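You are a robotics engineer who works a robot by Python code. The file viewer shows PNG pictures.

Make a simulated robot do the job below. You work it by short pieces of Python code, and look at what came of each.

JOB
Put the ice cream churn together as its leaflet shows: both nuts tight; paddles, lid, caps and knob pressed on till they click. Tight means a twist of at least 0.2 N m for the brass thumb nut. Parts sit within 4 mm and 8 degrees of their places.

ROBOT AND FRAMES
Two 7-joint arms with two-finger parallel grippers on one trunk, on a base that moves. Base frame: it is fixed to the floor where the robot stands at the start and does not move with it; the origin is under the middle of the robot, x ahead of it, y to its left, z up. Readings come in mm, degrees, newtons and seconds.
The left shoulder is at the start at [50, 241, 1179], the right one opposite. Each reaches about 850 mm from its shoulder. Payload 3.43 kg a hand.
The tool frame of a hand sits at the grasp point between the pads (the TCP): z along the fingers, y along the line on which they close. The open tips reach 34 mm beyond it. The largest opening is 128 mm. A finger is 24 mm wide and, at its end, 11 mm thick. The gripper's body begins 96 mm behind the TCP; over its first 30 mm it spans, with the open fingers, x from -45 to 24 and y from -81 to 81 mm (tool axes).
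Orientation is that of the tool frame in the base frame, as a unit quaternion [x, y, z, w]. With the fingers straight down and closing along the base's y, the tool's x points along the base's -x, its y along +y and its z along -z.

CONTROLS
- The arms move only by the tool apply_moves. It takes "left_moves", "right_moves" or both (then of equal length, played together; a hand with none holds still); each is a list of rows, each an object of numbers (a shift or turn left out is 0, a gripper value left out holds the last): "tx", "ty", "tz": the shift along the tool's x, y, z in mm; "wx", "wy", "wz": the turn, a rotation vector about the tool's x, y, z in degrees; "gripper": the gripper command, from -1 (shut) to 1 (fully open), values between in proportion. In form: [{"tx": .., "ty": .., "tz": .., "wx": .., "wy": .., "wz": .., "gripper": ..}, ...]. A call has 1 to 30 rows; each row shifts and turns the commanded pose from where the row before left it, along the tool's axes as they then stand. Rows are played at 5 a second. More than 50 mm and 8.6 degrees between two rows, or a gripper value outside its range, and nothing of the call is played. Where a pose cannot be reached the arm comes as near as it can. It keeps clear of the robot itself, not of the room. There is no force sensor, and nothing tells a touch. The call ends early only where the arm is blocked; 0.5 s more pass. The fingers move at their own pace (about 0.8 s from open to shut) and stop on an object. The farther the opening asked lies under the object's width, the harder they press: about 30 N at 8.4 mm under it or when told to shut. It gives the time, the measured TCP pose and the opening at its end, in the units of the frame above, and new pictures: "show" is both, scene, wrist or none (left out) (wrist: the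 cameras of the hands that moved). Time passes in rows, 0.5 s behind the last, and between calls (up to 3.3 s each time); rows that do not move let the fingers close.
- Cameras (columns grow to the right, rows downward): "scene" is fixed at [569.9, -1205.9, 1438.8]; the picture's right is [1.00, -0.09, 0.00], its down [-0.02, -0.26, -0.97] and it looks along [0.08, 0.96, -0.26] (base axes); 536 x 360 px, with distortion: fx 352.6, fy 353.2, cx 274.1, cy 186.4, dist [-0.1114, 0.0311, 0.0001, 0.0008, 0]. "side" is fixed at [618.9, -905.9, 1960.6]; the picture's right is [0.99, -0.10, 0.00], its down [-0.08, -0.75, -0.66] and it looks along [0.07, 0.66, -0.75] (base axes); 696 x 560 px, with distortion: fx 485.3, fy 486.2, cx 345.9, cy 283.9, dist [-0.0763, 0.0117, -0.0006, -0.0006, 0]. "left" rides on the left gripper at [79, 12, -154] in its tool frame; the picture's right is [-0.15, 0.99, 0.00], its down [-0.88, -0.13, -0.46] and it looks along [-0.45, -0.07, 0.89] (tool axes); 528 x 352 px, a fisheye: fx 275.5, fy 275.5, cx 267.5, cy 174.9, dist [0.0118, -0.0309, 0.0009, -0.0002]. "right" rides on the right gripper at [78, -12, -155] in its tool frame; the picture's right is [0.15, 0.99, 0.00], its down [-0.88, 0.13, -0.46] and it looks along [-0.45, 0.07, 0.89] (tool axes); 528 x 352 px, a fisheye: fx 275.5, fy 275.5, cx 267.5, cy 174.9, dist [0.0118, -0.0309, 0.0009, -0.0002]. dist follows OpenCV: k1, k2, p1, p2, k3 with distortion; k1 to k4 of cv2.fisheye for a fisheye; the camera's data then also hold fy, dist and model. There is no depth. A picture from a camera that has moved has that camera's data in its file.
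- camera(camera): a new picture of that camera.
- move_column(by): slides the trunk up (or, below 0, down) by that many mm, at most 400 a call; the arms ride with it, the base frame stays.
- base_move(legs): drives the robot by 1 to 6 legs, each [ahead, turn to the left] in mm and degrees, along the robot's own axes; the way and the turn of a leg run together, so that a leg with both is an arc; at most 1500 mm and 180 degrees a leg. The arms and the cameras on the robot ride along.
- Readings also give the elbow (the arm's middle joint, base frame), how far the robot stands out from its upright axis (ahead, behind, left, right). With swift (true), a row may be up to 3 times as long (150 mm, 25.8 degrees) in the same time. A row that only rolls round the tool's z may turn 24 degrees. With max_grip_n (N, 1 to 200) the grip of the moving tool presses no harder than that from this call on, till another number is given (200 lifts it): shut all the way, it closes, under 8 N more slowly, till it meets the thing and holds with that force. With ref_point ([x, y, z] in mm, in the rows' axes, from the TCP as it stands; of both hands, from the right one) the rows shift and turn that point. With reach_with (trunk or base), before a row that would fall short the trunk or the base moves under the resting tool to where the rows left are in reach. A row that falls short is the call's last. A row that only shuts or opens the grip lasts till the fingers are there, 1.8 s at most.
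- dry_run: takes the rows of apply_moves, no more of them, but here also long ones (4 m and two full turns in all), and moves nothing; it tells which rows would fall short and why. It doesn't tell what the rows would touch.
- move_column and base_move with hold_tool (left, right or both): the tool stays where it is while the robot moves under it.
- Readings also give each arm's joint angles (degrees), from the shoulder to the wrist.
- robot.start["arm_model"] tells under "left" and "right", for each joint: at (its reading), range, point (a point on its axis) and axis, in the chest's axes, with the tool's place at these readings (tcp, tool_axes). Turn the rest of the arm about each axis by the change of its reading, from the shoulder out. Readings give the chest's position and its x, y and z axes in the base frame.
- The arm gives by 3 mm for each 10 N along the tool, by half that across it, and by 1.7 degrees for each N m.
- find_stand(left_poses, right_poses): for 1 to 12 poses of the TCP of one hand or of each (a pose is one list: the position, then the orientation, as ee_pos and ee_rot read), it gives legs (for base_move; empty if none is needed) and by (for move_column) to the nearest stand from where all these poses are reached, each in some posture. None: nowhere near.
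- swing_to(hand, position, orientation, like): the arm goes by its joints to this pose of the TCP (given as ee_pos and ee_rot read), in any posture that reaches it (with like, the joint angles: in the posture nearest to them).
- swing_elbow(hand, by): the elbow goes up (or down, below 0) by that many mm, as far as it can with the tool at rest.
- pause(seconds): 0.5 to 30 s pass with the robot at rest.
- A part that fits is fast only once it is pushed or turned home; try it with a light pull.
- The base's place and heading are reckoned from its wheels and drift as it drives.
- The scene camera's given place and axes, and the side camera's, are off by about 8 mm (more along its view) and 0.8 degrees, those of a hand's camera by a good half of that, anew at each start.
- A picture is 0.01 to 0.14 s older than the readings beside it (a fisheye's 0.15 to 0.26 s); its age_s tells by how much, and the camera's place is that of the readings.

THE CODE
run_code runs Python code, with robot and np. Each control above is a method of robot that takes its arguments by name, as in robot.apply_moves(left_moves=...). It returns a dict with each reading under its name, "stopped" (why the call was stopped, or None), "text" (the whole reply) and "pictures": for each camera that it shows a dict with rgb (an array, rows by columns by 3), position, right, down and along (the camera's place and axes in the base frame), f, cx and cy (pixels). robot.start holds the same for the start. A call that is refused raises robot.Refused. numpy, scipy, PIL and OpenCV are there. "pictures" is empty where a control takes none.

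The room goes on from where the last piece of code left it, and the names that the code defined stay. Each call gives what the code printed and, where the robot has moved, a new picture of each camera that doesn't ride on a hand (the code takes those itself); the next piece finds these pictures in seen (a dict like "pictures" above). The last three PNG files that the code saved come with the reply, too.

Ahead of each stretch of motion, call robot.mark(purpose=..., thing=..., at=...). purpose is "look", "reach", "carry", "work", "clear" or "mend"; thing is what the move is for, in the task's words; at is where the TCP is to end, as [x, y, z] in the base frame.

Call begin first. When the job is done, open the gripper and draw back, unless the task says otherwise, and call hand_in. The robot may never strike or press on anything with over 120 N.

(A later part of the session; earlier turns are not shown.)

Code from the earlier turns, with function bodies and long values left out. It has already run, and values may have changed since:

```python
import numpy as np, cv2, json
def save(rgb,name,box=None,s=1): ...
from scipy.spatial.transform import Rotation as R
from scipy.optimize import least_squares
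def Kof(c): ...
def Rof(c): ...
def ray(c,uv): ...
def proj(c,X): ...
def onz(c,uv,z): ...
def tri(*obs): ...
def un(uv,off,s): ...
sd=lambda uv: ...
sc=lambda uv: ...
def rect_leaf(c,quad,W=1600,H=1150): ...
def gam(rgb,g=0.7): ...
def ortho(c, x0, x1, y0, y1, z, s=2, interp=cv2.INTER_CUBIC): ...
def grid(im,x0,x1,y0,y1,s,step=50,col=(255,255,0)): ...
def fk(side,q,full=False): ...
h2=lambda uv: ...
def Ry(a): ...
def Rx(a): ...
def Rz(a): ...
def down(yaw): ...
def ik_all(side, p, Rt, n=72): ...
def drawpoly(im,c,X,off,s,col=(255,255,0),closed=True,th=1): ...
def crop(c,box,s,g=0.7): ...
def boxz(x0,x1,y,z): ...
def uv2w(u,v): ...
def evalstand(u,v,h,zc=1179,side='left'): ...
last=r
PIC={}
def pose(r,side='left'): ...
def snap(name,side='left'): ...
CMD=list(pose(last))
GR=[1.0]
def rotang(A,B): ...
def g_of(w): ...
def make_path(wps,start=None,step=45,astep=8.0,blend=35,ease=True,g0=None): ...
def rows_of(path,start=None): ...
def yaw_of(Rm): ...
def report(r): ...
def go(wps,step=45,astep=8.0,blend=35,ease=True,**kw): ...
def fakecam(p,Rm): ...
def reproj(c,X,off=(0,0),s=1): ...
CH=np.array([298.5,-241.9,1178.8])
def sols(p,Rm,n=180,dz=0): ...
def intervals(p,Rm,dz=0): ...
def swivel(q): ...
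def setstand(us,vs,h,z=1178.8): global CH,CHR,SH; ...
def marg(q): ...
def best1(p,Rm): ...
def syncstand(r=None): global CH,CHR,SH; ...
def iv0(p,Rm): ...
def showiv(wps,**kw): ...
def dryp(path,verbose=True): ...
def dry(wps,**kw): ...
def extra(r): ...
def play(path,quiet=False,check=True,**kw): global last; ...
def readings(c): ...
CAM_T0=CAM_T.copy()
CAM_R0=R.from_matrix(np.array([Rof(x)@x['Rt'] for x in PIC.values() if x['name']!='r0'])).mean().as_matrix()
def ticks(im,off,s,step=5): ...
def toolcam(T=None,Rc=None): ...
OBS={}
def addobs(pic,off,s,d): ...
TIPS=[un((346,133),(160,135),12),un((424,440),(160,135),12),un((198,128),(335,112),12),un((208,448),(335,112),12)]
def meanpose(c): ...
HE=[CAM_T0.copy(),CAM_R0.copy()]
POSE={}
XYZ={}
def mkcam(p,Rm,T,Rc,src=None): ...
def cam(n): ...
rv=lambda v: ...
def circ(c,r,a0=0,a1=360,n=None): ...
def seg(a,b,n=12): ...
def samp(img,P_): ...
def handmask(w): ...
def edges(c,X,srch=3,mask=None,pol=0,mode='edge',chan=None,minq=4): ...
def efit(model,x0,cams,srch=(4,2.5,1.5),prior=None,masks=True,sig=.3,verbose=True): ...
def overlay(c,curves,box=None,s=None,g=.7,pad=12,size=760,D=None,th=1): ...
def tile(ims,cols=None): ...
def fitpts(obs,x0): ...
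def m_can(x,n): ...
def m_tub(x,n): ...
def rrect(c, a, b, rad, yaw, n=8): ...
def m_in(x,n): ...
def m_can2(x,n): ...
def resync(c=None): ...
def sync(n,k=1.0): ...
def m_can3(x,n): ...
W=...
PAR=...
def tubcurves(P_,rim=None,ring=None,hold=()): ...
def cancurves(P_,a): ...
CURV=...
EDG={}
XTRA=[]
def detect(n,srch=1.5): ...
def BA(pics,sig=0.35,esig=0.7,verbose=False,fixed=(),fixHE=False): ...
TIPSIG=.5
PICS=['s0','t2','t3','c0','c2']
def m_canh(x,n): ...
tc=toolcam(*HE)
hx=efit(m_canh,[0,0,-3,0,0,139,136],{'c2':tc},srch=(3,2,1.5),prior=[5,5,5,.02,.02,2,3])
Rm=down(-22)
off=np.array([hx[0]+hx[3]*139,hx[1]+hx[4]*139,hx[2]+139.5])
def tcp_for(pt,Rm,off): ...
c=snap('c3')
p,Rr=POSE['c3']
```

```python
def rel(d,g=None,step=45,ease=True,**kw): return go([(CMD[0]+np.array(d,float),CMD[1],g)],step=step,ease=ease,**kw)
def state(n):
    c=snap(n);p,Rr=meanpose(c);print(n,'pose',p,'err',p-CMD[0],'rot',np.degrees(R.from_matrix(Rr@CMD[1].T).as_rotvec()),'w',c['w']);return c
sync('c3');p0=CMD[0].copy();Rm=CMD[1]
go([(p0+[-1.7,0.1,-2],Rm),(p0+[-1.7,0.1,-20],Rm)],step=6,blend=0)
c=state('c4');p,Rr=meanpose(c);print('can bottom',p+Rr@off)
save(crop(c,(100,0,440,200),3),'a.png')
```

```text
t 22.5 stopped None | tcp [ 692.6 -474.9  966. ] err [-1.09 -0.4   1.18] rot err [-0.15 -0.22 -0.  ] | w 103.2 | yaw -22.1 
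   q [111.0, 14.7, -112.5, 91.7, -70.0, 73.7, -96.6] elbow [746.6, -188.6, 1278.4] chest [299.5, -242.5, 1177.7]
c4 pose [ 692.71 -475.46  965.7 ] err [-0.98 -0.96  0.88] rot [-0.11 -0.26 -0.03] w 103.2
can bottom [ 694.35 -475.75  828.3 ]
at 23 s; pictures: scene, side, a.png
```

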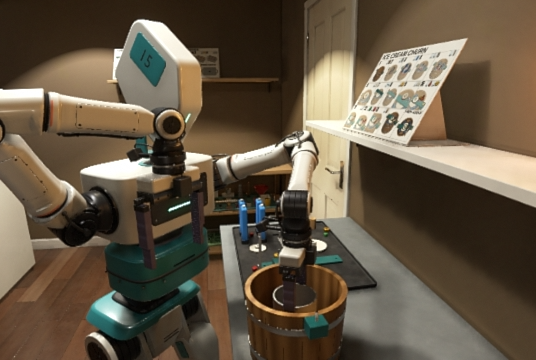

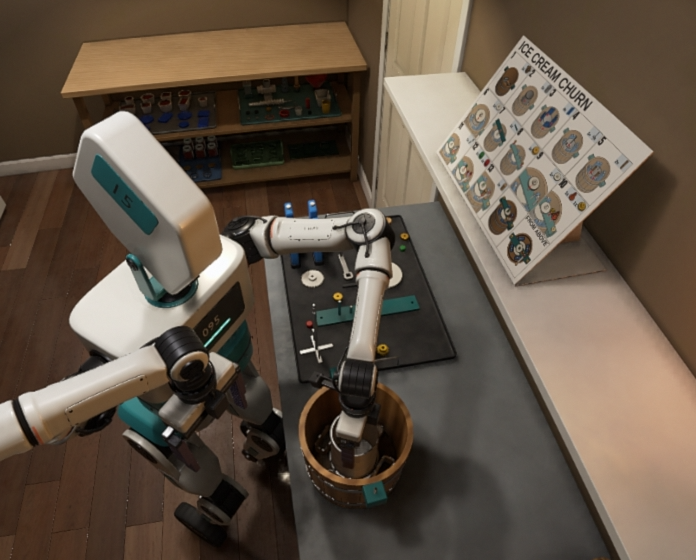

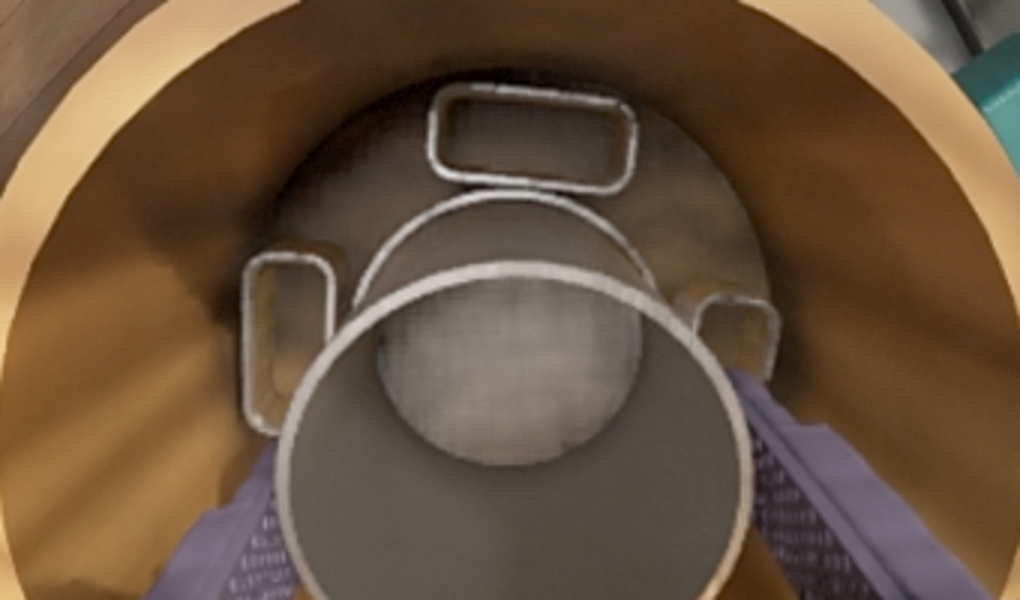

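```python
rel((0,0,-2.2),ease=False);c=state('c5')
robot.mark(purpose='clear',thing='can',at=[690,-470,1075])
p0=CMD[0].copy();Rm=CMD[1]
play([(p0,Rm,g_of(120)),(p0+[0,0,1],Rm,g_of(120))]+make_path([((688,-465,1080),down(-22),1.0)],start=(p0+[0,0,1],Rm),g0=g_of(120)))
c=state('c6')
CURV['c6']=lambda P_:tubcurves(P_,(0,360),(110,205),(2,));PICS.append('c6')
for sr in(2.5,1.5): detect('c6',sr);BA(PICS)
cc=cam('c6')
cx=efit(lambda x,n:[(circ(x,50,n=60),dict(pol=-1)),(circ(x,53,n=60),dict(pol=1))],[694.5,-474.6,968],{'c6':cc},srch=(3,1.5))
save(overlay(cc,[X for X,o in CURV['c6'](PAR)]+[circ(cx,50)],(100,0,440,250),3.5),'a.png')
```

```text
t 22.9 stopped None | tcp [ 692.8 -474.1  965.4] err [-0.89  0.4   2.78] rot err [-0.15 -0.22 -0.  ] | w 103.2 | yaw -22.1 
   q [110.9, 14.7, -112.5, 91.7, -70.0, 73.7, -96.7] elbow [746.6, -188.6, 1278.4] chest [299.5, -242.4, 1177.7]
c5 pose [ 693.07 -474.91  965.5 ] err [-0.62 -0.42  2.89] rot [-0.07 -0.22  0.02] w 103.2
t 25.2 stopped None | tcp [ 687.9 -465.9 1081.2] err [-0.1 -0.9  1.2] rot err [-0.   -0.   -0.01] | w 125.4 | yaw -22.0 
   q [121.5, 16.4, -106.1, 88.4, -59.7, 85.4, -100.4] elbow [732.9, -165.4, 1329.0] chest [299.3, -242.4, 1177.9]
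c6 pose [ 687.87 -466.25 1081.19] err [-0.13 -1.25  1.19] rot [ 0.01  0.01 -0.09] w 125.4
T [  77.33    7.51 -164.  ] +- [0.4  0.32 0.69] rot [-0.5 -0.2  0.2] +- [0.06 0.06 0.08] w 11.3 cost 287 dof 1153 tips [-0.24  0.16  0.4  -0.15 -0.09  0.05 -0.02  0.22]
tx=694.41(0.5) ty=-474.82(0.4) tz=995.77(0.9) ro=120.12(0.2) ri=107.91(0.2) tyaw=-81.07(0.1) ringz=841.29(1.2) ringr=55.98(0.2) hz=858.91(1.1) hr=75.85(0.2) ha=31.06(0.1) hb=14.01(0.1) cx=927.17(0.9) cy=-133.78(0.4) cz=960.87(1.2) cri=50.01(0.3) cro=52.96(0.4)
T [  77.33    7.51 -164.  ] +- [0.4  0.32 0.69] rot [-0.5 -0.2  0.2] +- [0.06 0.06 0.08] w 11.3 cost 284 dof 1152 tips [-0.24  0.16  0.4  -0.15 -0.09  0.05 -0.02  0.22]
tx=694.40(0.5) ty=-474.82(0.4) tz=995.77(0.9) ro=120.12(0.2) ri=107.91(0.2) tyaw=-81.07(0.1) ringz=841.29(1.2) ringr=55.99(0.2) hz=858.90(1.1) hr=75.85(0.2) ha=31.06(0.1) hb=14.02(0.1) cx=927.17(0.9) cy=-133.78(0.4) cz=960.86(1.2) cri=50.01(0.3) cro=52.97(0.4)
fit [ 695.21 -475.29  964.36] +- [0.07 0.06 0.2 ] n 119 med px 0.10
at 25 s; pictures: scene, side, a.png
```

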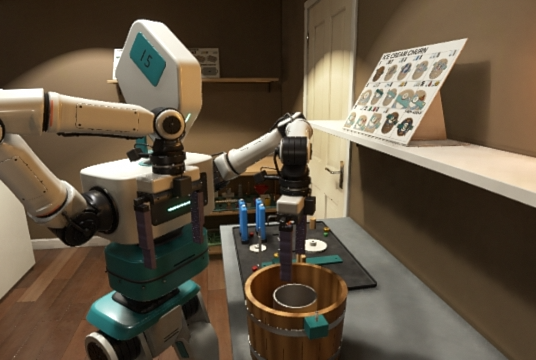

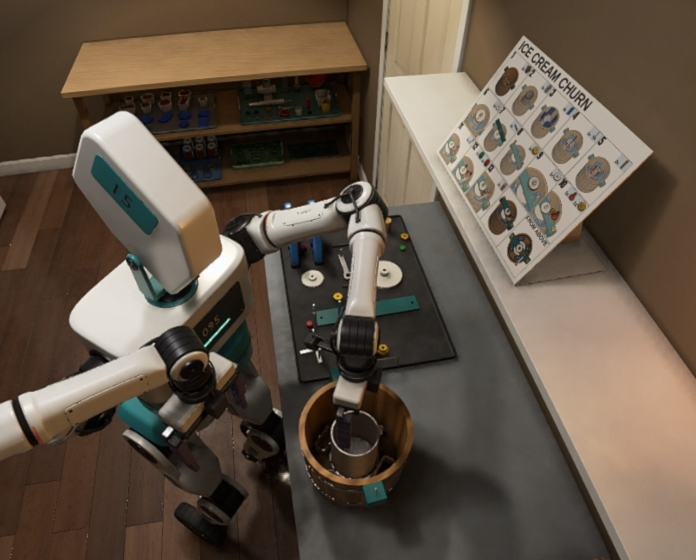

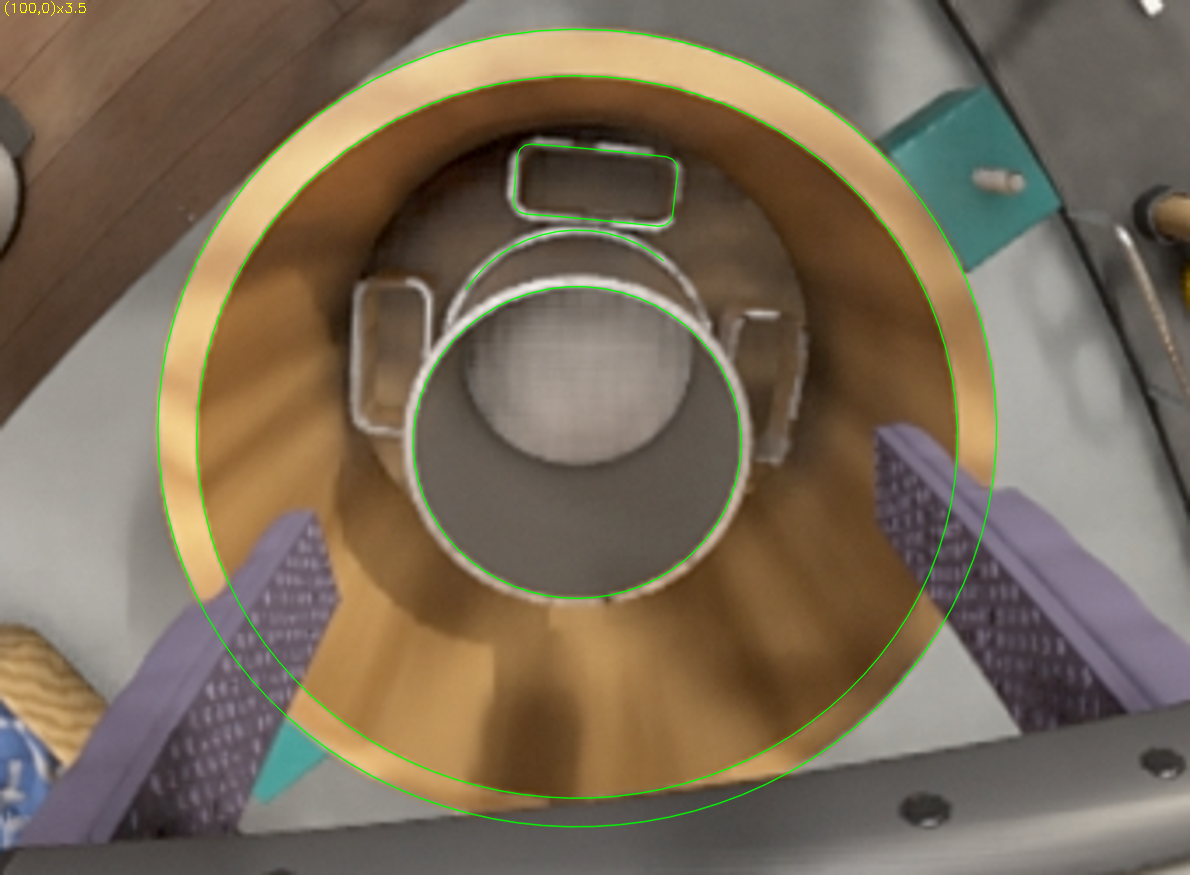

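```python
def turn(deg):
    global last
    h0=last['robot x, y, heading'];CH0=CH.copy()
    pr,Rr=CMD[0].copy(),CMD[1].copy()
    last=robot.base_move(legs=[[0,float(deg)]]);h1=last['robot x, y, heading']
    ex=extra(last)
    Q=Rz(h1[2]-h0[2]);CMD[0]=Q@(pr-[h0[0],h0[1],0])+[h1[0],h1[1],0];CMD[1]=Q@Rr
    syncstand();print('base',h0,'->',h1,last['stopped'],ex or '');report(last)
    if last['stopped']: raise RuntimeError('base stopped')
sync('c6');syncstand()
robot.mark(purpose='reach',thing='ice pack',at=[574,193,985])
turn(51)
c=state('i0');sync('i0')
W=[((640,90,1090),down(15)),((578,190,1065),down(5))]
showiv(W);dry(W)
save(crop(c,(0,0,528,290),3,.8),'a.png')
```

```text
base [298.1, -242.3, -35.3] -> [298.1, -241.3, 15.0] None 
t 28.0 stopped None | tcp [ 719.5  -83.5 1080.5] err [0.42 0.09 0.45] rot err [-0.25 -0.07  0.03] | w 125.4 | yaw 28.2 
   q [121.4, 16.6, -106.0, 88.6, -59.8, 85.2, -100.3] elbow [517.3, 141.0, 1329.1] chest [299.3, -242.6, 1177.9]
i0 pose [ 719.14  -83.86 1080.99] err [ 0.06 -0.27  0.94] rot [-0.19 -0.08  0.05] w 125.4
[ 711.  -65. 1082.] d=453 [18,105] q1[148,92] q2 19 q7 -104 ez[1434,1197]
[ 693.  -27. 1084.] d=433 [22,106] q1[150,91] q2 26 q7 -108 ez[1439,1193]
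[ 676.   11. 1086.] d=417 [29,104] q1[151,92] q2 33 q7 -114 ez[1434,1198]
[ 659.   48. 1088.] d=404 [37,103] q1[152,94] q2 41 q7 -119 ez[1423,1203]
[ 641.   86. 1088.] d=393 [45,105] q1[152,92] q2 48 q7 -125 ez[1406,1196]
[ 621.  121. 1082.] d=382 [53,104] q1[153,93] q2 55 q7 -133 ez[1383,1195]
[ 599.  155. 1074.] d=373 [64,106] q1[153,88] q2 63 q7 -139 ez[1344,1182]
[ 584.  180. 1068.] d=369 [69,105] q1[154,87] q2 68 q7 -145 ez[1322,1181]
[ 578.  190. 1065.] d=368 [72,105] q1[154,87] q2 70 q7 -148 ez[1311,1181]
9 rows: every row is in reach
at 28 s; pictures: scene, side, a.png
```

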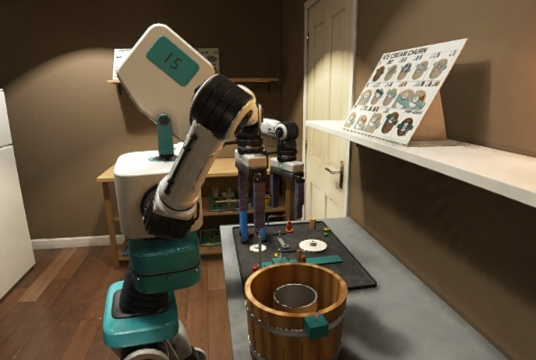

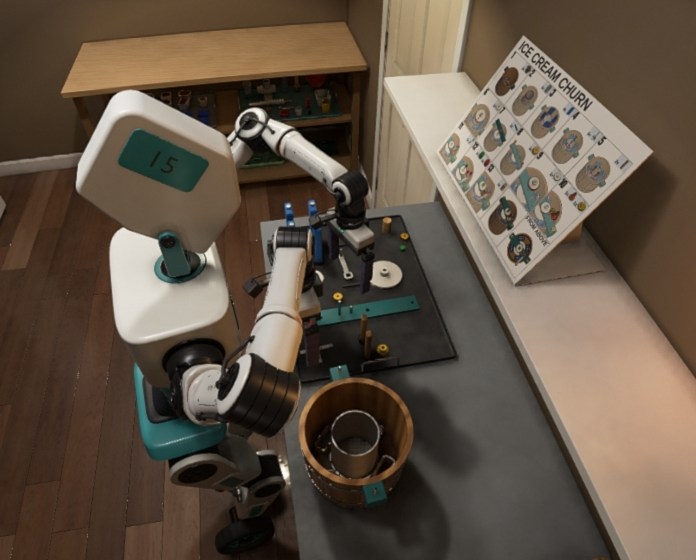

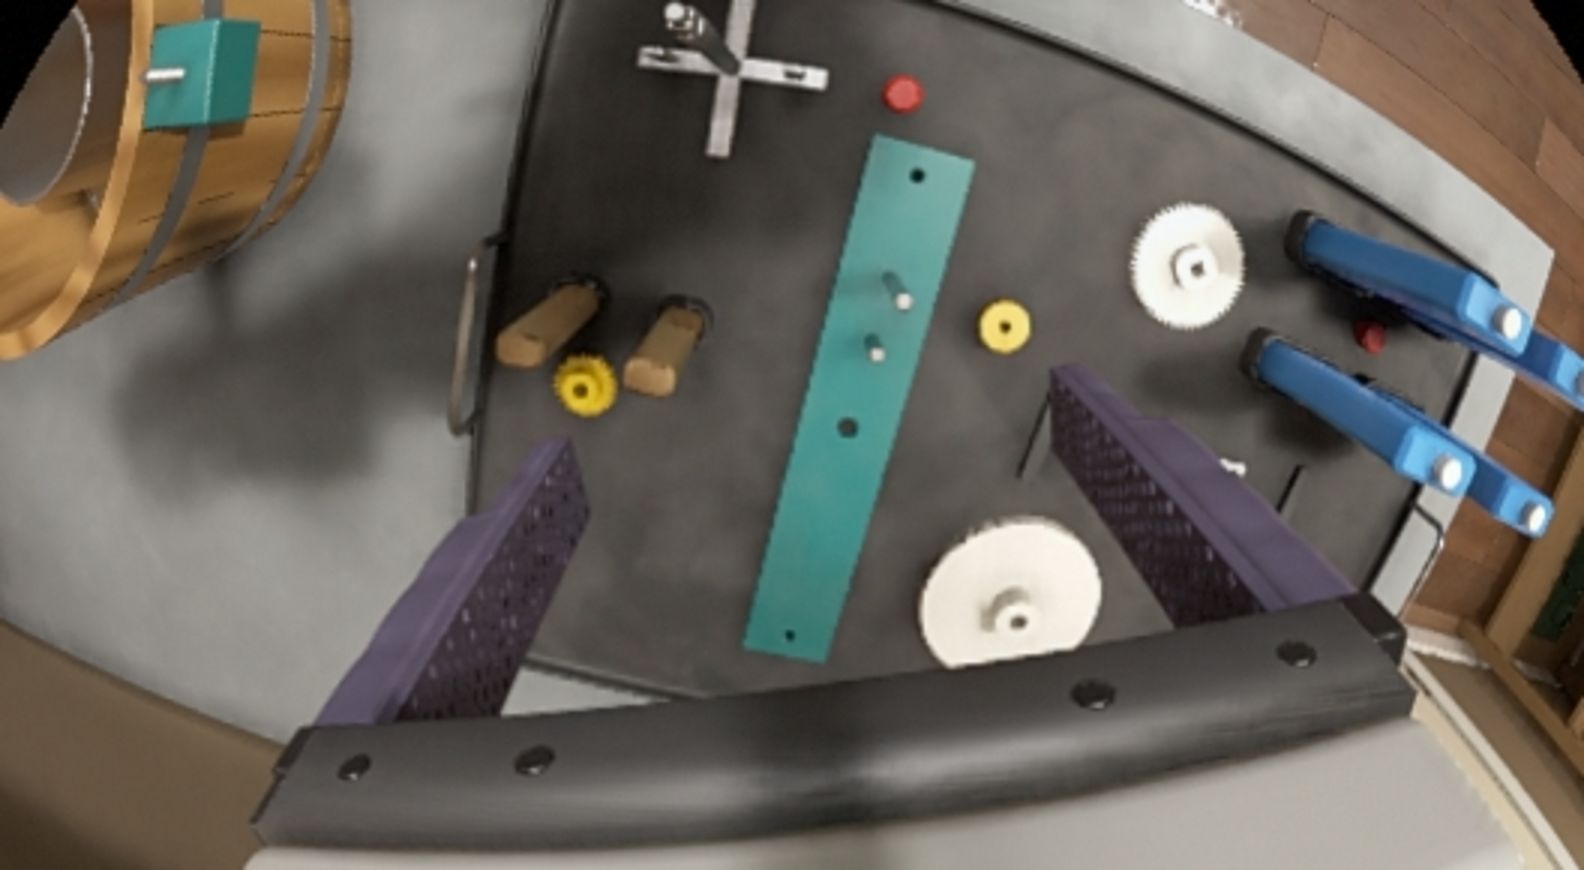

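```python
DRIFT={0:np.zeros(3)};STAND=[1];DRIFT[1]=np.zeros(3);PIV=np.array([298.,-242,0])
for n in PIC: PIC[n].setdefault('stand',0)
PIC['i0']['stand']=1
_snap=snap
def snap(name,side='left'):
    c=_snap(name,side);c['stand']=STAND[0];return c
def odopose(c):
    a,b,d,Rc=readings(c)
    return 0.4*a+0.4*b+0.2*d,R.from_matrix(np.array([Rc,c['Rt']])).mean().as_matrix()
def tomap(p,Rm,d): Q=Rz(d[2]);return Q@(p-PIV)+PIV+[d[0],d[1],0],Q@Rm
def meanpose(c): return tomap(*odopose(c),DRIFT[c['stand']])
_pose=pose
def mpose(r): return tomap(*_pose(r),DRIFT[STAND[0]])
def report(r):
    p,Rm=mpose(r);e=np.degrees(R.from_matrix(Rm@CMD[1].T).as_rotvec())
    print('t',r['t'],r['stopped'] or '','tcp',p,'err',p-CMD[0],'rot',e,'w',r['left_gripper_width'],'yaw %.1f'%yaw_of(Rm),'q',np.round(r['left_joint angles']).astype(int).tolist(),'elb',np.round(r['left_elbow']).astype(int).tolist())
def play(path,quiet=False,check=True,**kw):
    global last
    if check and not dryp(path,False): raise RuntimeError('dry run falls short; nothing moved')
    for i in range(0,len(path),30):
        part=path[i:i+30]
        r=robot.apply_moves(left_moves=rows_of(part),**kw);last=r
        CMD[0],CMD[1]=part[-1][0].copy(),part[-1][1].copy();GR[0]=part[-1][2]
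        ex=extra(r)
        if not quiet or r['stopped'] or ex: report(r)
        if ex: print('EXTRA',ex)
        if r['stopped'] or any('out of reach' in k for k in ex):
            CMD[0],CMD[1]=mpose(r);raise RuntimeError('stopped: %s'%r['stopped'])
    return r
def turn(deg):
    global last
    h0=last['robot x, y, heading'];pr,Rr=CMD[0].copy(),CMD[1].copy()
    last=robot.base_move(legs=[[0,float(deg)]]);h1=last['robot x, y, heading'];ex=extra(last)
    k=STAND[0];STAND[0]=max(DRIFT)+1;DRIFT[STAND[0]]=DRIFT[k].copy()
    CMD[0],CMD[1]=mpose(last)
    syncstand();print('base',h0,'->',h1,last['stopped'],ex or '');report(last)
    if last['stopped']: raise RuntimeError('base stopped')
from scipy.sparse import lil_matrix
def BA(pics,sig=0.35,esig=0.7,verbose=False,fixed=(),show=None):
    fs=[f for f in OBS if sum(p in pics for p in OBS[f])>=2]
    X0=np.array([tri(*[(cam(p),uv) for p,uv in OBS[f].items() if p in pics])[0] for f in fs]).reshape(-1,3)
    od={p:odopose(PIC[p]) for p in pics};n=len(pics);keys=[k for k in PAR if k not in fixed];P0=dict(PAR);m=7+6*n+3*len(fs);m2=m+len(keys)
    sts=sorted({PIC[p]['stand'] for p in pics}-{0})
    idx={p:[i for i,f in enumerate(fs) if p in OBS[f]] for p in pics};uvs={p:np.array([OBS[fs[i]][p] for i in idx[p]]) for p in pics}
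    def glob(x):
        P_=dict(P0);P_.update({k:P0[k]+x[m+i] for i,k in enumerate(keys)})
        D_={0:np.zeros(3)};D_.update({k:x[m2+3*i:m2+3*i+3] for i,k in enumerate(sts)})
        return CAM_T0+x[:3],CAM_R0@rv(x[3:6]).T,x[6],X0+x[7+6*n:m].reshape(-1,3),P_,D_
    def ps_(x,i,D_):
        p=pics[i];return tomap(od[p][0]+x[7+6*i:10+6*i],rv(x[10+6*i:13+6*i])@od[p][1],D_[PIC[p]['stand']])
    def r0(x):
        T,Rc,dw,X,P_,D_=glob(x);w=11.4+dw;tc=toolcam(T,Rc)
        r=[x[:3]/6,x[3:6]/0.5,[dw/1],((proj(tc,[(w,-64,34),(-w,-64,34),(w,64,34),(-w,64,34)])-TIPS)/TIPSIG).ravel(),x[m:m2]/20,x[m2:]/np.tile([10,10,3],len(sts))]
        for f in XTRA: r.append(f(tc,w,P_))
        return np.concatenate(r)
    def ri(x,i):
        T,Rc,dw,X,P_,D_=glob(x);p=pics[i];c=mkcam(*ps_(x,i,D_),T,Rc)
        r=[x[7+6*i:10+6*i]/0.5,x[10+6*i:13+6*i]/0.05]
        if len(idx[p]): r.append(((proj(c,X[idx[p]])-uvs[p])/sig).ravel())
        if p in EDG:
            for (Xc,o),(e,nr,ok) in zip(CURV[p](P_),EDG[p]): r.append(((proj(c,Xc)-e)*nr).sum(1)[ok]/esig)
        return np.concatenate(r)
    def res(x): return np.concatenate([r0(x)]+[ri(x,i) for i in range(n)])
    def jac(x):
        out=[]
        def blk(f,cols):
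            f0=f(x);J=np.zeros((len(f0),len(x)))
            for j in cols:
                y=x.copy();y[j]+=1e-4;J[:,j]=(f(y)-f0)/1e-4
            return J
        out.append(blk(r0,list(range(7))+list(range(m,len(x)))))
        for i,p in enumerate(pics):
            cols=list(range(6))+list(range(7+6*i,13+6*i))+[7+6*n+3*k+j for k in idx[p] for j in range(3)]+(list(range(m,m2)) if p in EDG else [])
            if PIC[p]['stand']: k=sts.index(PIC[p]['stand']);cols+=list(range(m2+3*k,m2+3*k+3))
            out.append(blk(lambda y:ri(y,i),cols))
        return np.vstack(out)
    x0=np.zeros(m2+3*len(sts));x0[:3]=HE[0]-CAM_T0;x0[3:6]=np.degrees(R.from_matrix(HE[1].T@CAM_R0).as_rotvec())
    for i,k in enumerate(sts): x0[m2+3*i:m2+3*i+3]=DRIFT[k]
    s=least_squares(res,x0,jac,loss='soft_l1',f_scale=1.5,max_nfev=12,ftol=1e-4)
    T,Rc,dw,X,P_,D_=glob(s.x);HE[0],HE[1]=T,Rc;POSE.update({p:ps_(s.x,i,D_) for i,p in enumerate(pics)});XYZ.update(dict(zip(fs,X)));PAR.update(P_);DRIFT.update({k:v.copy() for k,v in D_.items()})
    sd_=np.sqrt(np.diag(np.linalg.inv(s.jac.T@s.jac)))
    if verbose is not None:
        print('T',T,'+-',sd_[:3],'rot',s.x[3:6],'w %.1f cost %.0f dof %d'%(11.4+dw,2*s.cost,len(s.fun)-len(s.x)),'drift',{k:DRIFT[k].round(2).tolist() for k in sts[-3:]})
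    if verbose:
        print(' '.join('%s=%.2f(%.1f)'%(k,PAR[k],sd_[m+i]) for i,k in enumerate(keys)))
    for i,f in enumerate(fs):
        if (verbose or 0)>1 or (show and f in show): print('%-9s'%f,X[i],'+-',sd_[7+6*n+3*i:10+6*n+3*i].round(1),{p:np.round(proj(cam(p),X[i])-uv,1).tolist() for p,uv in OBS[f].items() if p in pics and np.abs(proj(cam(p),X[i])-uv).max()>.7} or '')
addobs('i0',(0,0),3,dict(bA=(917,176),bC=(848,428),bB=(790,636),pinT=(904,301),pinS=(877,353),nut1=(1005,327),lid=(1019,622),gear=(1198,269),idler=(580,390),padA=(650,378),padB=(520,351),red2=(904,93),crankpin=(1239,468),bNR=(876,134),bNL=(975,162),bFR=(743,648),bFL=(825,663),dash=(676,12),iceC=(1509,323),iceD=(1448,473),iceB=(1533,518)))
addobs('t2',(0,0),3,dict(iceD=(1558,89)))
PICS.append('i0');BA(PICS,verbose=2)
```

```text
T [  77.37    7.32 -163.96] +- [0.39 0.32 0.69] rot [-0.54 -0.22  0.19] w 11.3 cost 408 dof 1186 drift {1: [0.09, -0.58, 0.12]}
tx=694.52(0.5) ty=-474.80(0.5) tz=995.72(0.9) ro=120.14(0.2) ri=107.94(0.2) tyaw=-81.10(0.1) ringz=841.28(1.2) ringr=55.97(0.2) hz=858.87(1.1) hr=75.85(0.2) ha=31.06(0.1) hb=14.02(0.1) cx=927.00(0.9) cy=-133.87(0.4) cz=961.37(1.2) cri=49.93(0.3) cro=52.88(0.4)
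bA        [647.02 -51.26 828.77] +- [0.7 0.9 2.5] 
bC        [783.99 -35.96 830.07] +- [0.8 0.8 1.9] 
pinT      [700.46 -45.47 890.89] +- [0.7 0.9 2.2] 
pinS      [734.04 -41.68 857.49] +- [0.7 0.7 1.7] 
nut1      [701.33  18.88 836.49] +- [0.7 1.  2.1] 
lid       [854.02  98.66 851.43] +- [1.4 1.9 2.8] 
green     [930.73 206.64 835.71] +- [3.2 4.9 5.1] 
nut2      [949.29 261.4  837.23] +- [ 6.6 12.  11. ] 
knob      [890.43 297.7  876.82] +- [ 3.9 10.   7.6] 
padA      [ 757.21 -136.9   930.18] +- [0.6 0.4 1.3] {'t2': [0.6, 0.7]}
padB      [ 762.2  -191.62  930.01] +- [0.6 0.4 1.2] 
idler     [ 808.34 -177.77  834.94] +- [0.8 0.5 1.8] 
crankpin  [726.69 175.16 877.16] +- [ 1.5 12.  11.7] {'t2': [-1.2, 0.5], 't3': [-0.2, -1.3], 'i0': [2.7, 9.5]}
bNR       [635.13 -76.7  823.22] +- [0.7 0.8 2.4] 
bNL       [629.66 -26.44 826.75] +- [0.7 1.  2.5] 
bFR       [938.86 -44.86 830.77] +- [1.1 0.8 1.9] 
gear      [630.23 100.65 845.63] +- [1.  4.7 8.1] 
bB        [921.32 -20.53 829.75] +- [1.  0.8 1.9] 
red2      [610.89 -72.48 831.41] +- [0.7 0.9 2.5] 
dash      [ 625.74 -155.3  1016.7 ] +- [0.6 0.6 1.3] 
bFL       [933.88   7.17 829.64] +- [1.2 1.1 2.1] 
iceD      [653.68 177.72 995.49] +- [0.9 8.6 7.2]
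at 28 s; pictures: none, as the robot has not moved
```

```python
del OBS['crankpin']['i0'];sync('i0')
print(onz(cam('i0'),OBS['iceC']['i0'],990))
go([((640,90,1085),down(15),g_of(100)),((578,186,1062),down(5),g_of(78))])
c=state('i1')
save(crop(c,(0,0,528,290),3,.8),'a.png')
```

```text
[581.41 178.43 990.  ]
t 30.8  tcp [ 575.87  185.72 1061.4 ] err [-2.13 -0.28 -0.6 ] rot [-0.01  0.11  0.17] w 78.5 yaw 5.2 q [127, 70, -110, 114, -73, 99, -147] elb [306, 306, 1246]
i1 pose [ 576.48  184.96 1061.85] err [-1.52 -1.04 -0.15] rot [0.05 0.09 0.08] w 78.5
at 31 s; pictures: scene, side, a.png
```

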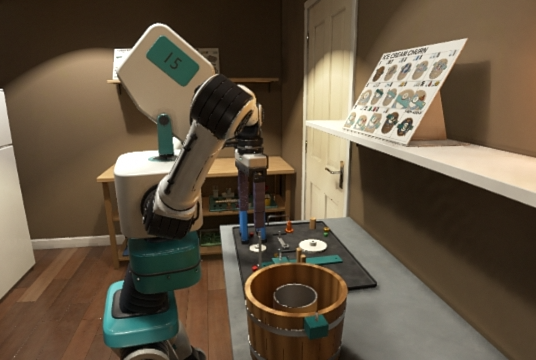

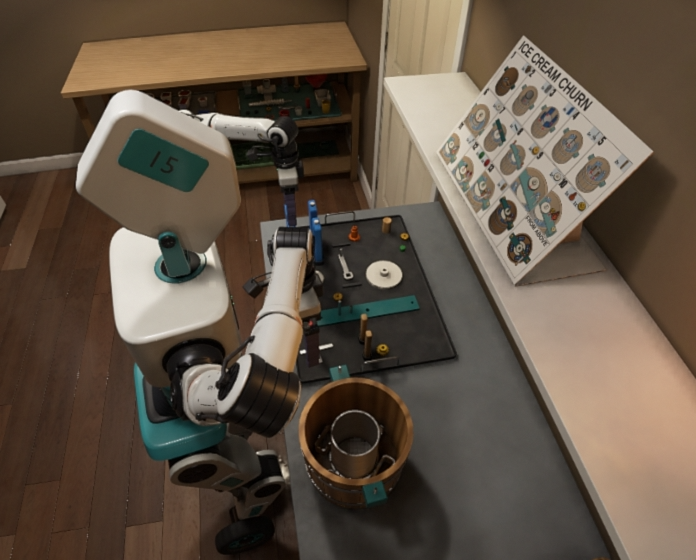

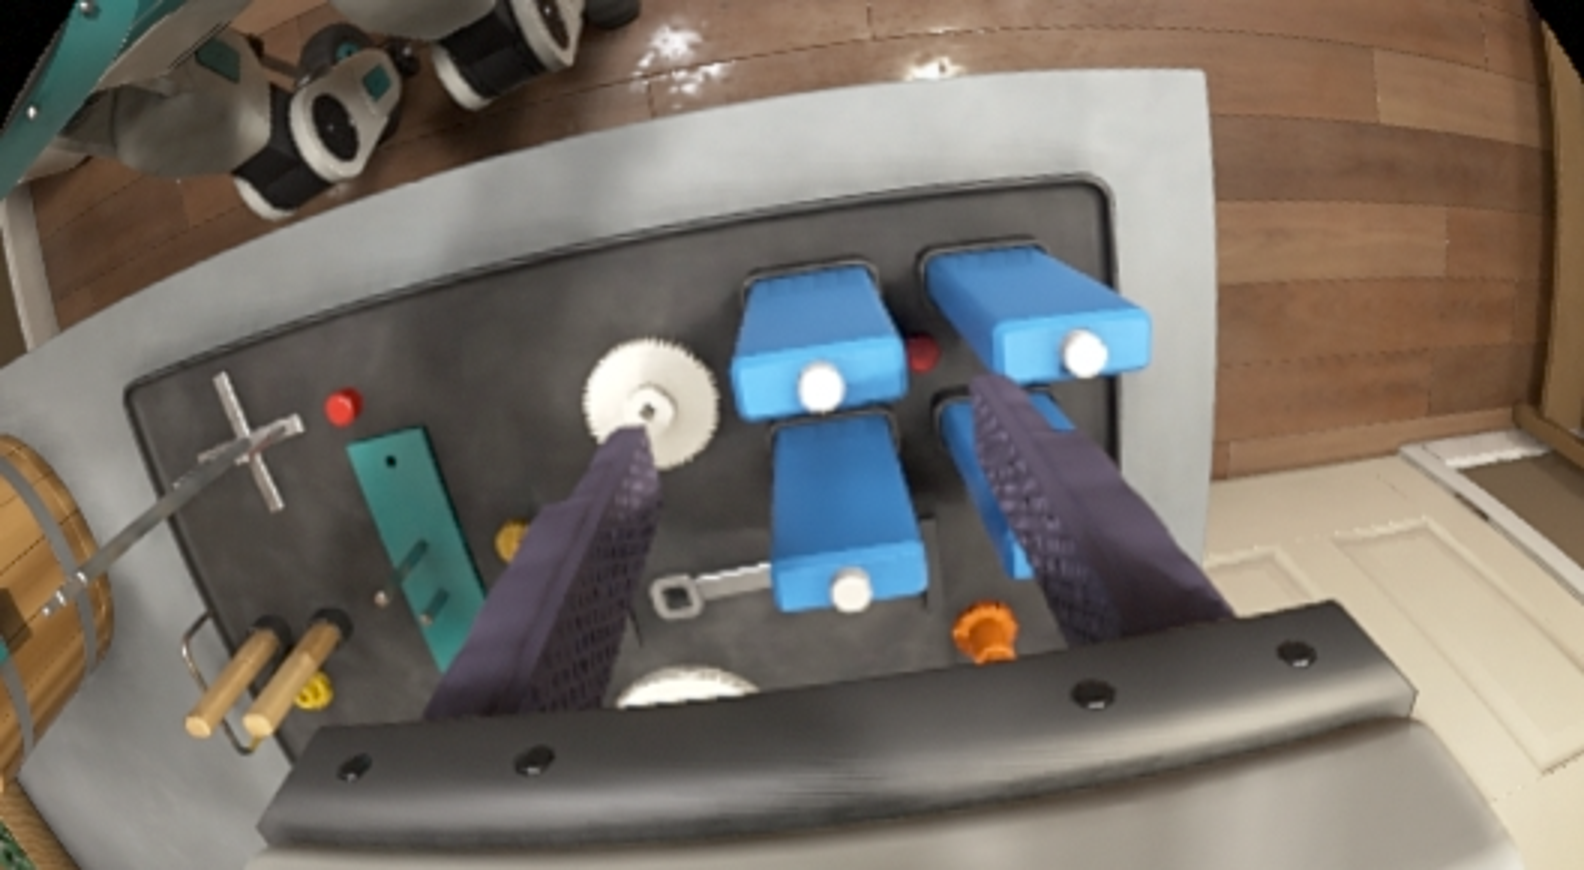

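```python
addobs('i1',(0,0),3,dict(iceC=(822,388),iceA=(1085,354),iceD=(851,594),gear=(648,411),red2=(343,410),bA=(391,461),pinT=(381,599),padA=(257,724),padB=(197,728),bNR=(348,445),bNL=(425,426)))
PICS.append('i1');BA(PICS,show=['iceC','iceD','gear','red2','bA'])
zc=XYZ['iceC'][2]
ICE={k:onz(cam(n),OBS['ice'+k][n],zc) for k,n in(('A','i1'),('C','i1'),('D','i1'),('B','i0'))};print(ICE)
def m_ice(x,n):
    return [(rrect((x[3*i],x[3*i+1],x[9]),x[10],x[11],5,x[3*i+2]),{}) for i in range(3)]
x0=[*ICE['C'][:2],95,*ICE['D'][:2],95,*ICE['A'][:2],95,zc-6,28,11]
c=cam('i1');tc=toolcam(*HE);tc['rgb']=c['rgb'];w=PIC['i1']['w']/2
tips=[[(11.3,sg*w,0),(11.3,sg*w,34),(-11.3,sg*w,34),(-11.3,sg*w,0)] for sg in(-1,1)]
save(tile([overlay(c,[X for X,o in m_ice(x0,0)],(235,75,395,215),6,g=.9),tile([overlay(tc,[np.array(t)],size=420,pad=4) for t in tips],1)]),'a.png')
```

```text
T [  77.34    7.36 -163.93] +- [0.39 0.31 0.68] rot [-0.53 -0.21  0.15] w 11.3 cost 312 dof 1203 drift {1: [-0.06, -0.6, 0.15]}
bA        [646.58 -51.55 829.06] +- [0.7 0.6 1.3] 
gear      [628.77 104.22 838.73] +- [0.8 0.8 1.4] 
red2      [610.95 -72.86 832.46] +- [0.7 0.7 1.5] 
iceC      [577.56 189.23 979.88] +- [0.9 0.9 1.2] 
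iceD      [652.58 195.48 980.53] +- [0.9 0.9 1.1] 
{'A': array([569.53, 273.72, 979.88]), 'C': array([577.4 , 189.16, 979.88]), 'D': array([653.05, 195.54, 979.88]), 'B': array([645.72, 280.93, 979.88])}
at 31 s; pictures: a.png
```

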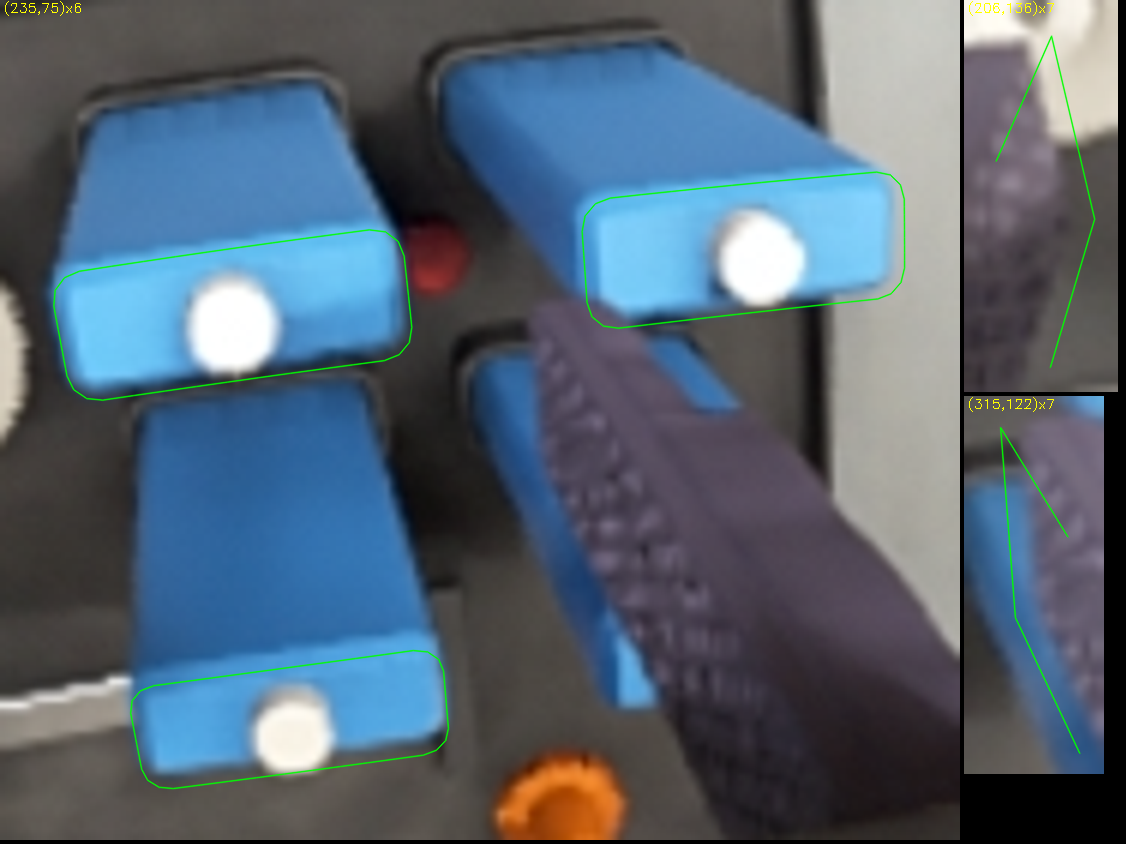

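```python
c2=snap('i1b');c1=PIC['i1']
print(c1['position'],c2['position'],c1['along'],c2['along'],c1['age_s'],c2['age_s'])
def shift(a,b,box):
    A=cv2.cvtColor(a,cv2.COLOR_RGB2GRAY)[box[1]:box[3],box[0]:box[2]].astype(np.float32);B=cv2.cvtColor(b,cv2.COLOR_RGB2GRAY)[box[1]:box[3],box[0]:box[2]].astype(np.float32)
    w=np.eye(2,3,dtype=np.float32);cv2.findTransformECC(A,B,w,cv2.MOTION_TRANSLATION,(3,100,1e-6));return w[:,2]
print(shift(c1['rgb'],c2['rgb'],(240,85,305,210)),shift(c1['rgb'],c2['rgb'],(50,110,150,200)))
tc=toolcam(*HE);tc['rgb']=c2['rgb']
save(tile([overlay(tc,[np.array(t)],size=500,pad=8) for t in tips]),'a.png')
```

```text
[ 498.2  189.5 1216.4] [ 498.2  189.5 1216.4] [ 0.45 -0.03 -0.89] [ 0.45 -0.03 -0.89] 0.216 0.216
[ 0. -0.] [-0.   -0.01]
at 31 s; pictures: a.png
```

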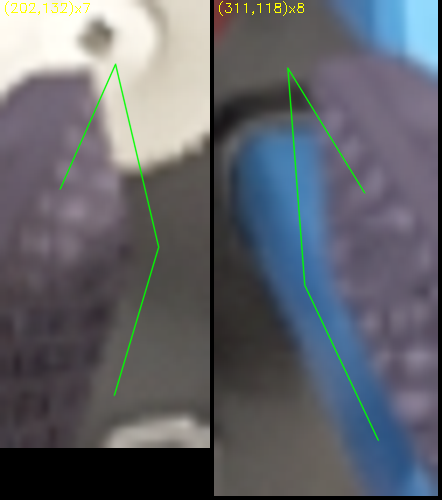

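```python
print(robot.camera(camera='left')['text'])
last=robot.pause(seconds=0.5);report(last)
c2=state('i1c');print(c2['position'],c2['along'])
print(shift(c1['rgb'],c2['rgb'],(240,85,305,210)),shift(c1['rgb'],c2['rgb'],(50,110,150,200)))
tc=toolcam(*HE);tc['rgb']=c2['rgb']
save(tile([overlay(tc,[np.array(t)],size=500,pad=8) for t in tips]),'a.png')
```

```text
taken
t 31.3  tcp [ 575.49  185.55 1061.4 ] err [-2.51 -0.45 -0.6 ] rot [0.11 0.01 0.08] w 77.5 yaw 5.1 q [127, 70, -110, 114, -73, 99, -147] elb [309, 306, 1247]
i1c pose [ 575.97  184.98 1061.89] err [-2.03 -1.02 -0.11] rot [0.19 0.05 0.07] w 77.5
[ 497.9  189.1 1216.6] [ 0.45 -0.02 -0.89]
[-0.01 -0.12] [-0.14  0.  ]
at 31 s; pictures: scene, side, a.png
```

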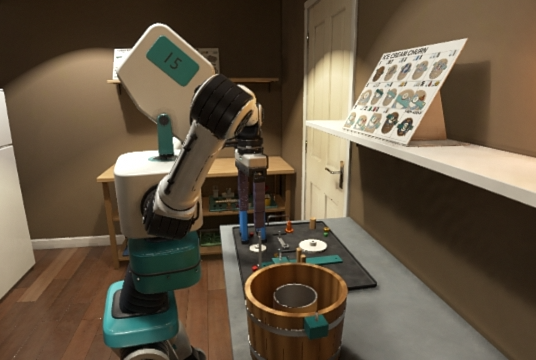

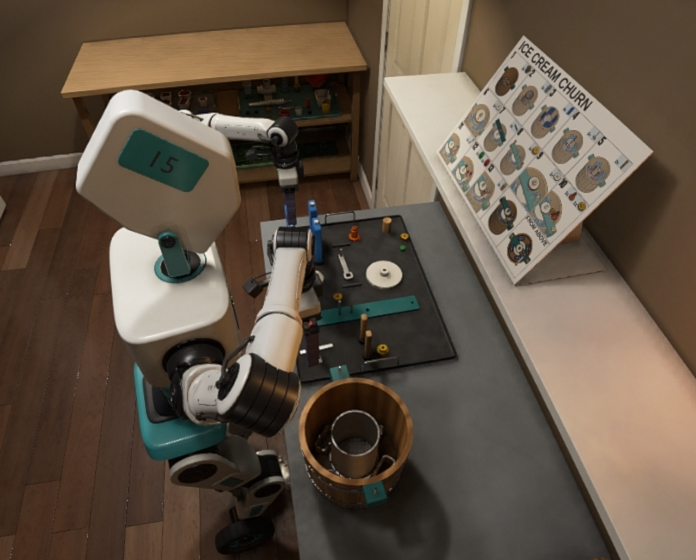

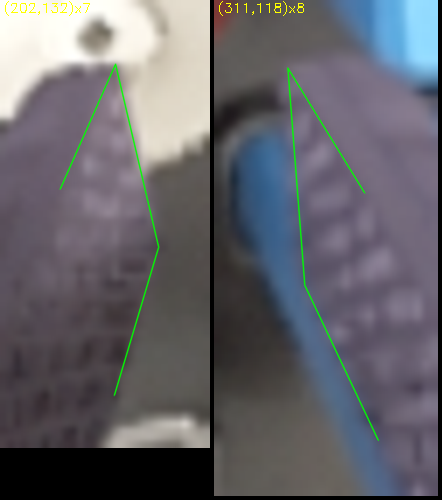

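```python
def m_ice1(x,n,zt=972.):
    # far top edge and the two side silhouettes of one upright pack; x: cx,cy,yaw,ztop,a,b
    Q=Rz(x[2]);c0=np.array([x[0],x[1],x[3]])
    return [(seg(c0+Q@[x[5],-21,0],c0+Q@[x[5],-9,0],6),{}),(seg(c0+Q@[x[5],9,0],c0+Q@[x[5],21,0],6),{})]
def capfit(n,X,r=7.):
    x=efit(lambda x,n_:[(circ((x[0],x[1],X[2]),x[2],n=30),dict(pol=1,chan=(1,0,0)))],[X[0],X[1],r],{n:cam(n)},srch=(3,1.5),verbose=False);return x
for k in 'CAD':
    x=capfit('i1',ICE[k]);ICE[k][:2]=x[:2]
    y=efit(lambda y,n:m_ice1([*x[:2],y[0],972,28,y[1]],n),[5,11],{'i1':cam('i1')},srch=(2,1.5),verbose=False);print(k,x,y)
HOLD=lambda k:(np.array([PAR['tx'],PAR['ty'],0])+Rz(PAR['tyaw']+45+90*k)@[76,0,0],PAR['tyaw']+45+90*k)
def rot_about(p,deg): return Rz(deg)@(np.array(p,float)-PIV)+PIV
def pick_ice(P_,yaw,k,yawp,dturn=50.3):
    Rm=down(yaw);p=np.array([P_[0],P_[1],978.])
    go([(p+[0,0,45],Rm,g_of(70)),(p,Rm,g_of(70))],blend=15,step=40)
    c=state('ig%d'%k)
    play([(p,Rm,g_of(46))])
    hp,a=HOLD(k);hp[2]=1195;cp=rot_about(hp,dturn)
    robot.mark(purpose='carry',thing='ice pack',at=[float(hp[0]),float(hp[1]),987])
    return p,Rm,cp
sync('i1c')
robot.mark(purpose='reach',thing='ice pack',at=[577,189,978])
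p,Rm,cp=pick_ice(ICE['C'],5.2,2,-36)
W=[(p+[0,0,45],Rm),(p+[35,-110,130],down(8)),(cp,down(-36+50.3))]
dry(W)
c=snap('ih2')
save(tile([crop(PIC['ig2'],(180,60,360,230),4,.9),crop(c,(180,60,360,230),4,.9)]),'a.png')
```

```text
C [577.61 188.79   7.23] [5.29 9.14]
A [570.03 273.99   7.2 ] [6.75 9.09]
D [652.91 195.67   7.14] [5.23 8.65]
t 32.9  tcp [580.38 189.57 979.4 ] err [2.77 0.78 1.4 ] rot [-0.24  0.22 -0.12] w 73.4 yaw 5.1 q [121, 72, -118, 117, -81, 88, -148] elb [304, 310, 1224]
ig2 pose [579.86 188.64 978.96] err [ 2.25 -0.15  0.96] rot [-0.26  0.19 -0.13] w 73.4
t 33.5  tcp [580.48 189.47 979.6 ] err [2.87 0.68 1.6 ] rot [-0.24  0.22 -0.12] w 55.7 yaw 5.1 q [121, 72, -118, 117, -81, 88, -148] elb [309, 308, 1225]
11 rows: every row is in reach
at 34 s; pictures: scene, side, a.png
```

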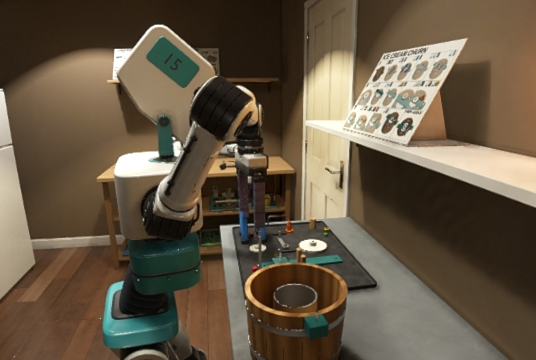

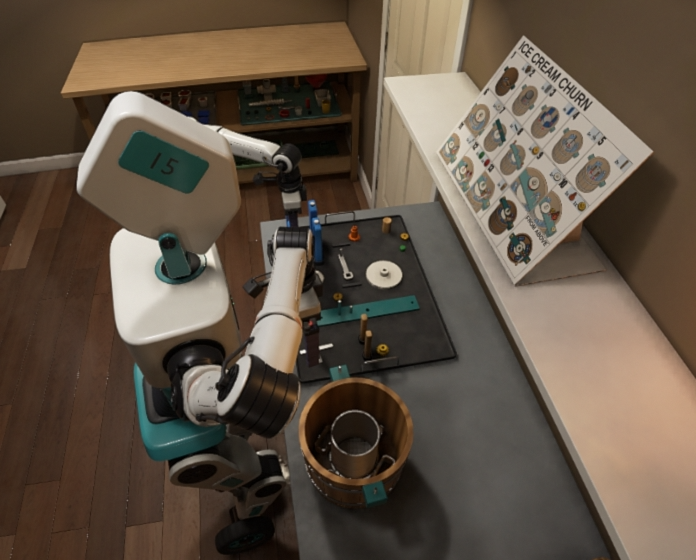

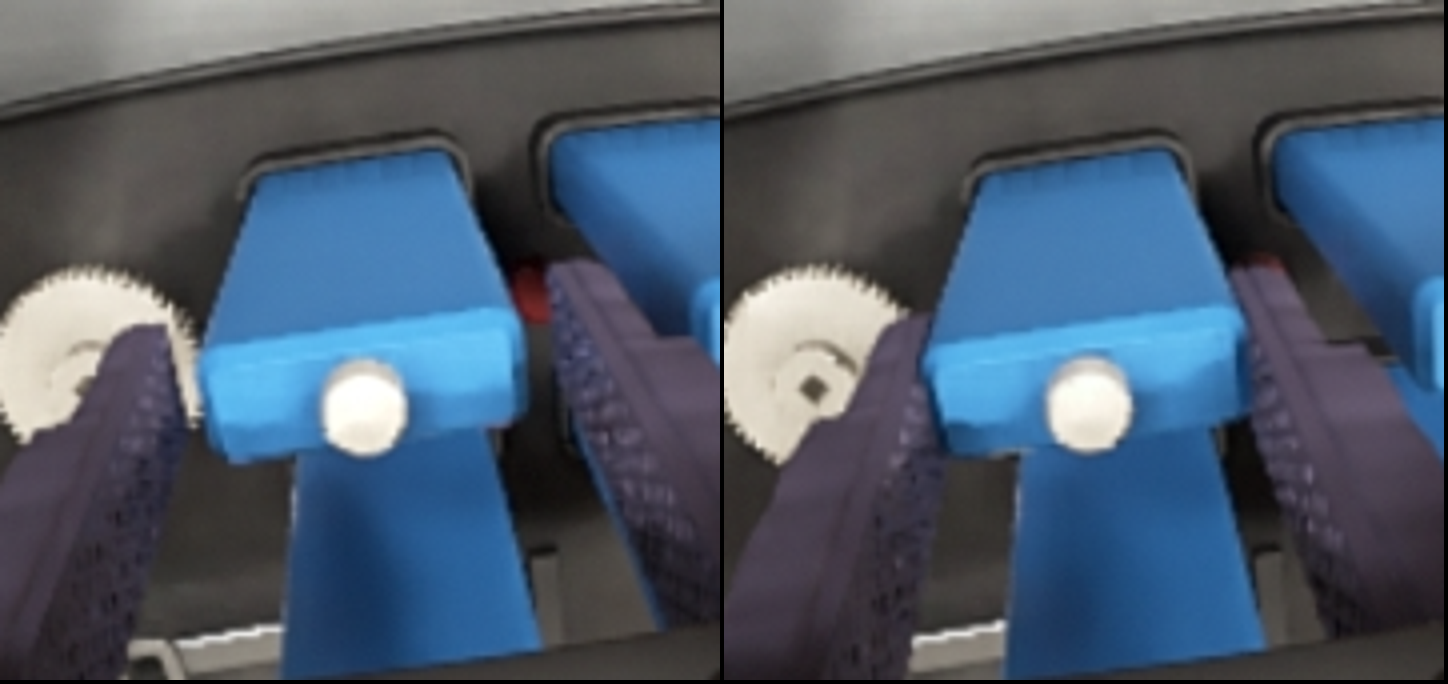

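```python
go(W,blend=25)
turn(-51)
c=state('ip2')
CURV['ip2']=lambda P_:tubcurves(P_,(0,360));PICS.append('ip2')
for sr in(4,1.5): detect('ip2',sr);BA(PICS,verbose=None if sr>2 else 0)
save(overlay(cam('ip2'),[X for X,o in CURV['ip2'](PAR)]+[X for X,o in tubcurves(PAR,hold=(0,1,2,3))],(90,0,450,260),4,D=EDG['ip2']),'a.png')
```

```text
t 36.1  tcp [ 657.66 -101.53 1197.5 ] err [0.97 2.74 2.5 ] rot [-0.1  -0.13 -0.14] w 55.7 yaw 14.2 q [134, 18, -98, 89, -49, 97, -110] elb [476, 131, 1384]
base [298.1, -241.3, 15.0] -> [301.1, -242.4, -36.3] None 
t 38.8  tcp [ 635.36 -433.69 1196.8 ] err [0. 0. 0.] rot [0. 0. 0.] w 55.7 yaw -36.9 q [133, 18, -98, 89, -49, 97, -110] elb [705, -146, 1383]
ip2 pose [ 634.65 -433.82 1197.16] err [-0.71 -0.14  0.36] rot [ 0.    0.02 -0.04] w 55.7
T [  77.3     7.37 -163.99] +- [0.39 0.3  0.68] rot [-0.53 -0.2   0.15] w 11.3 cost 333 dof 1330 drift {1: [0.06, -0.79, 0.18], 2: [-0.47, -0.18, -0.15]}
at 39 s; pictures: scene, side, a.png
```

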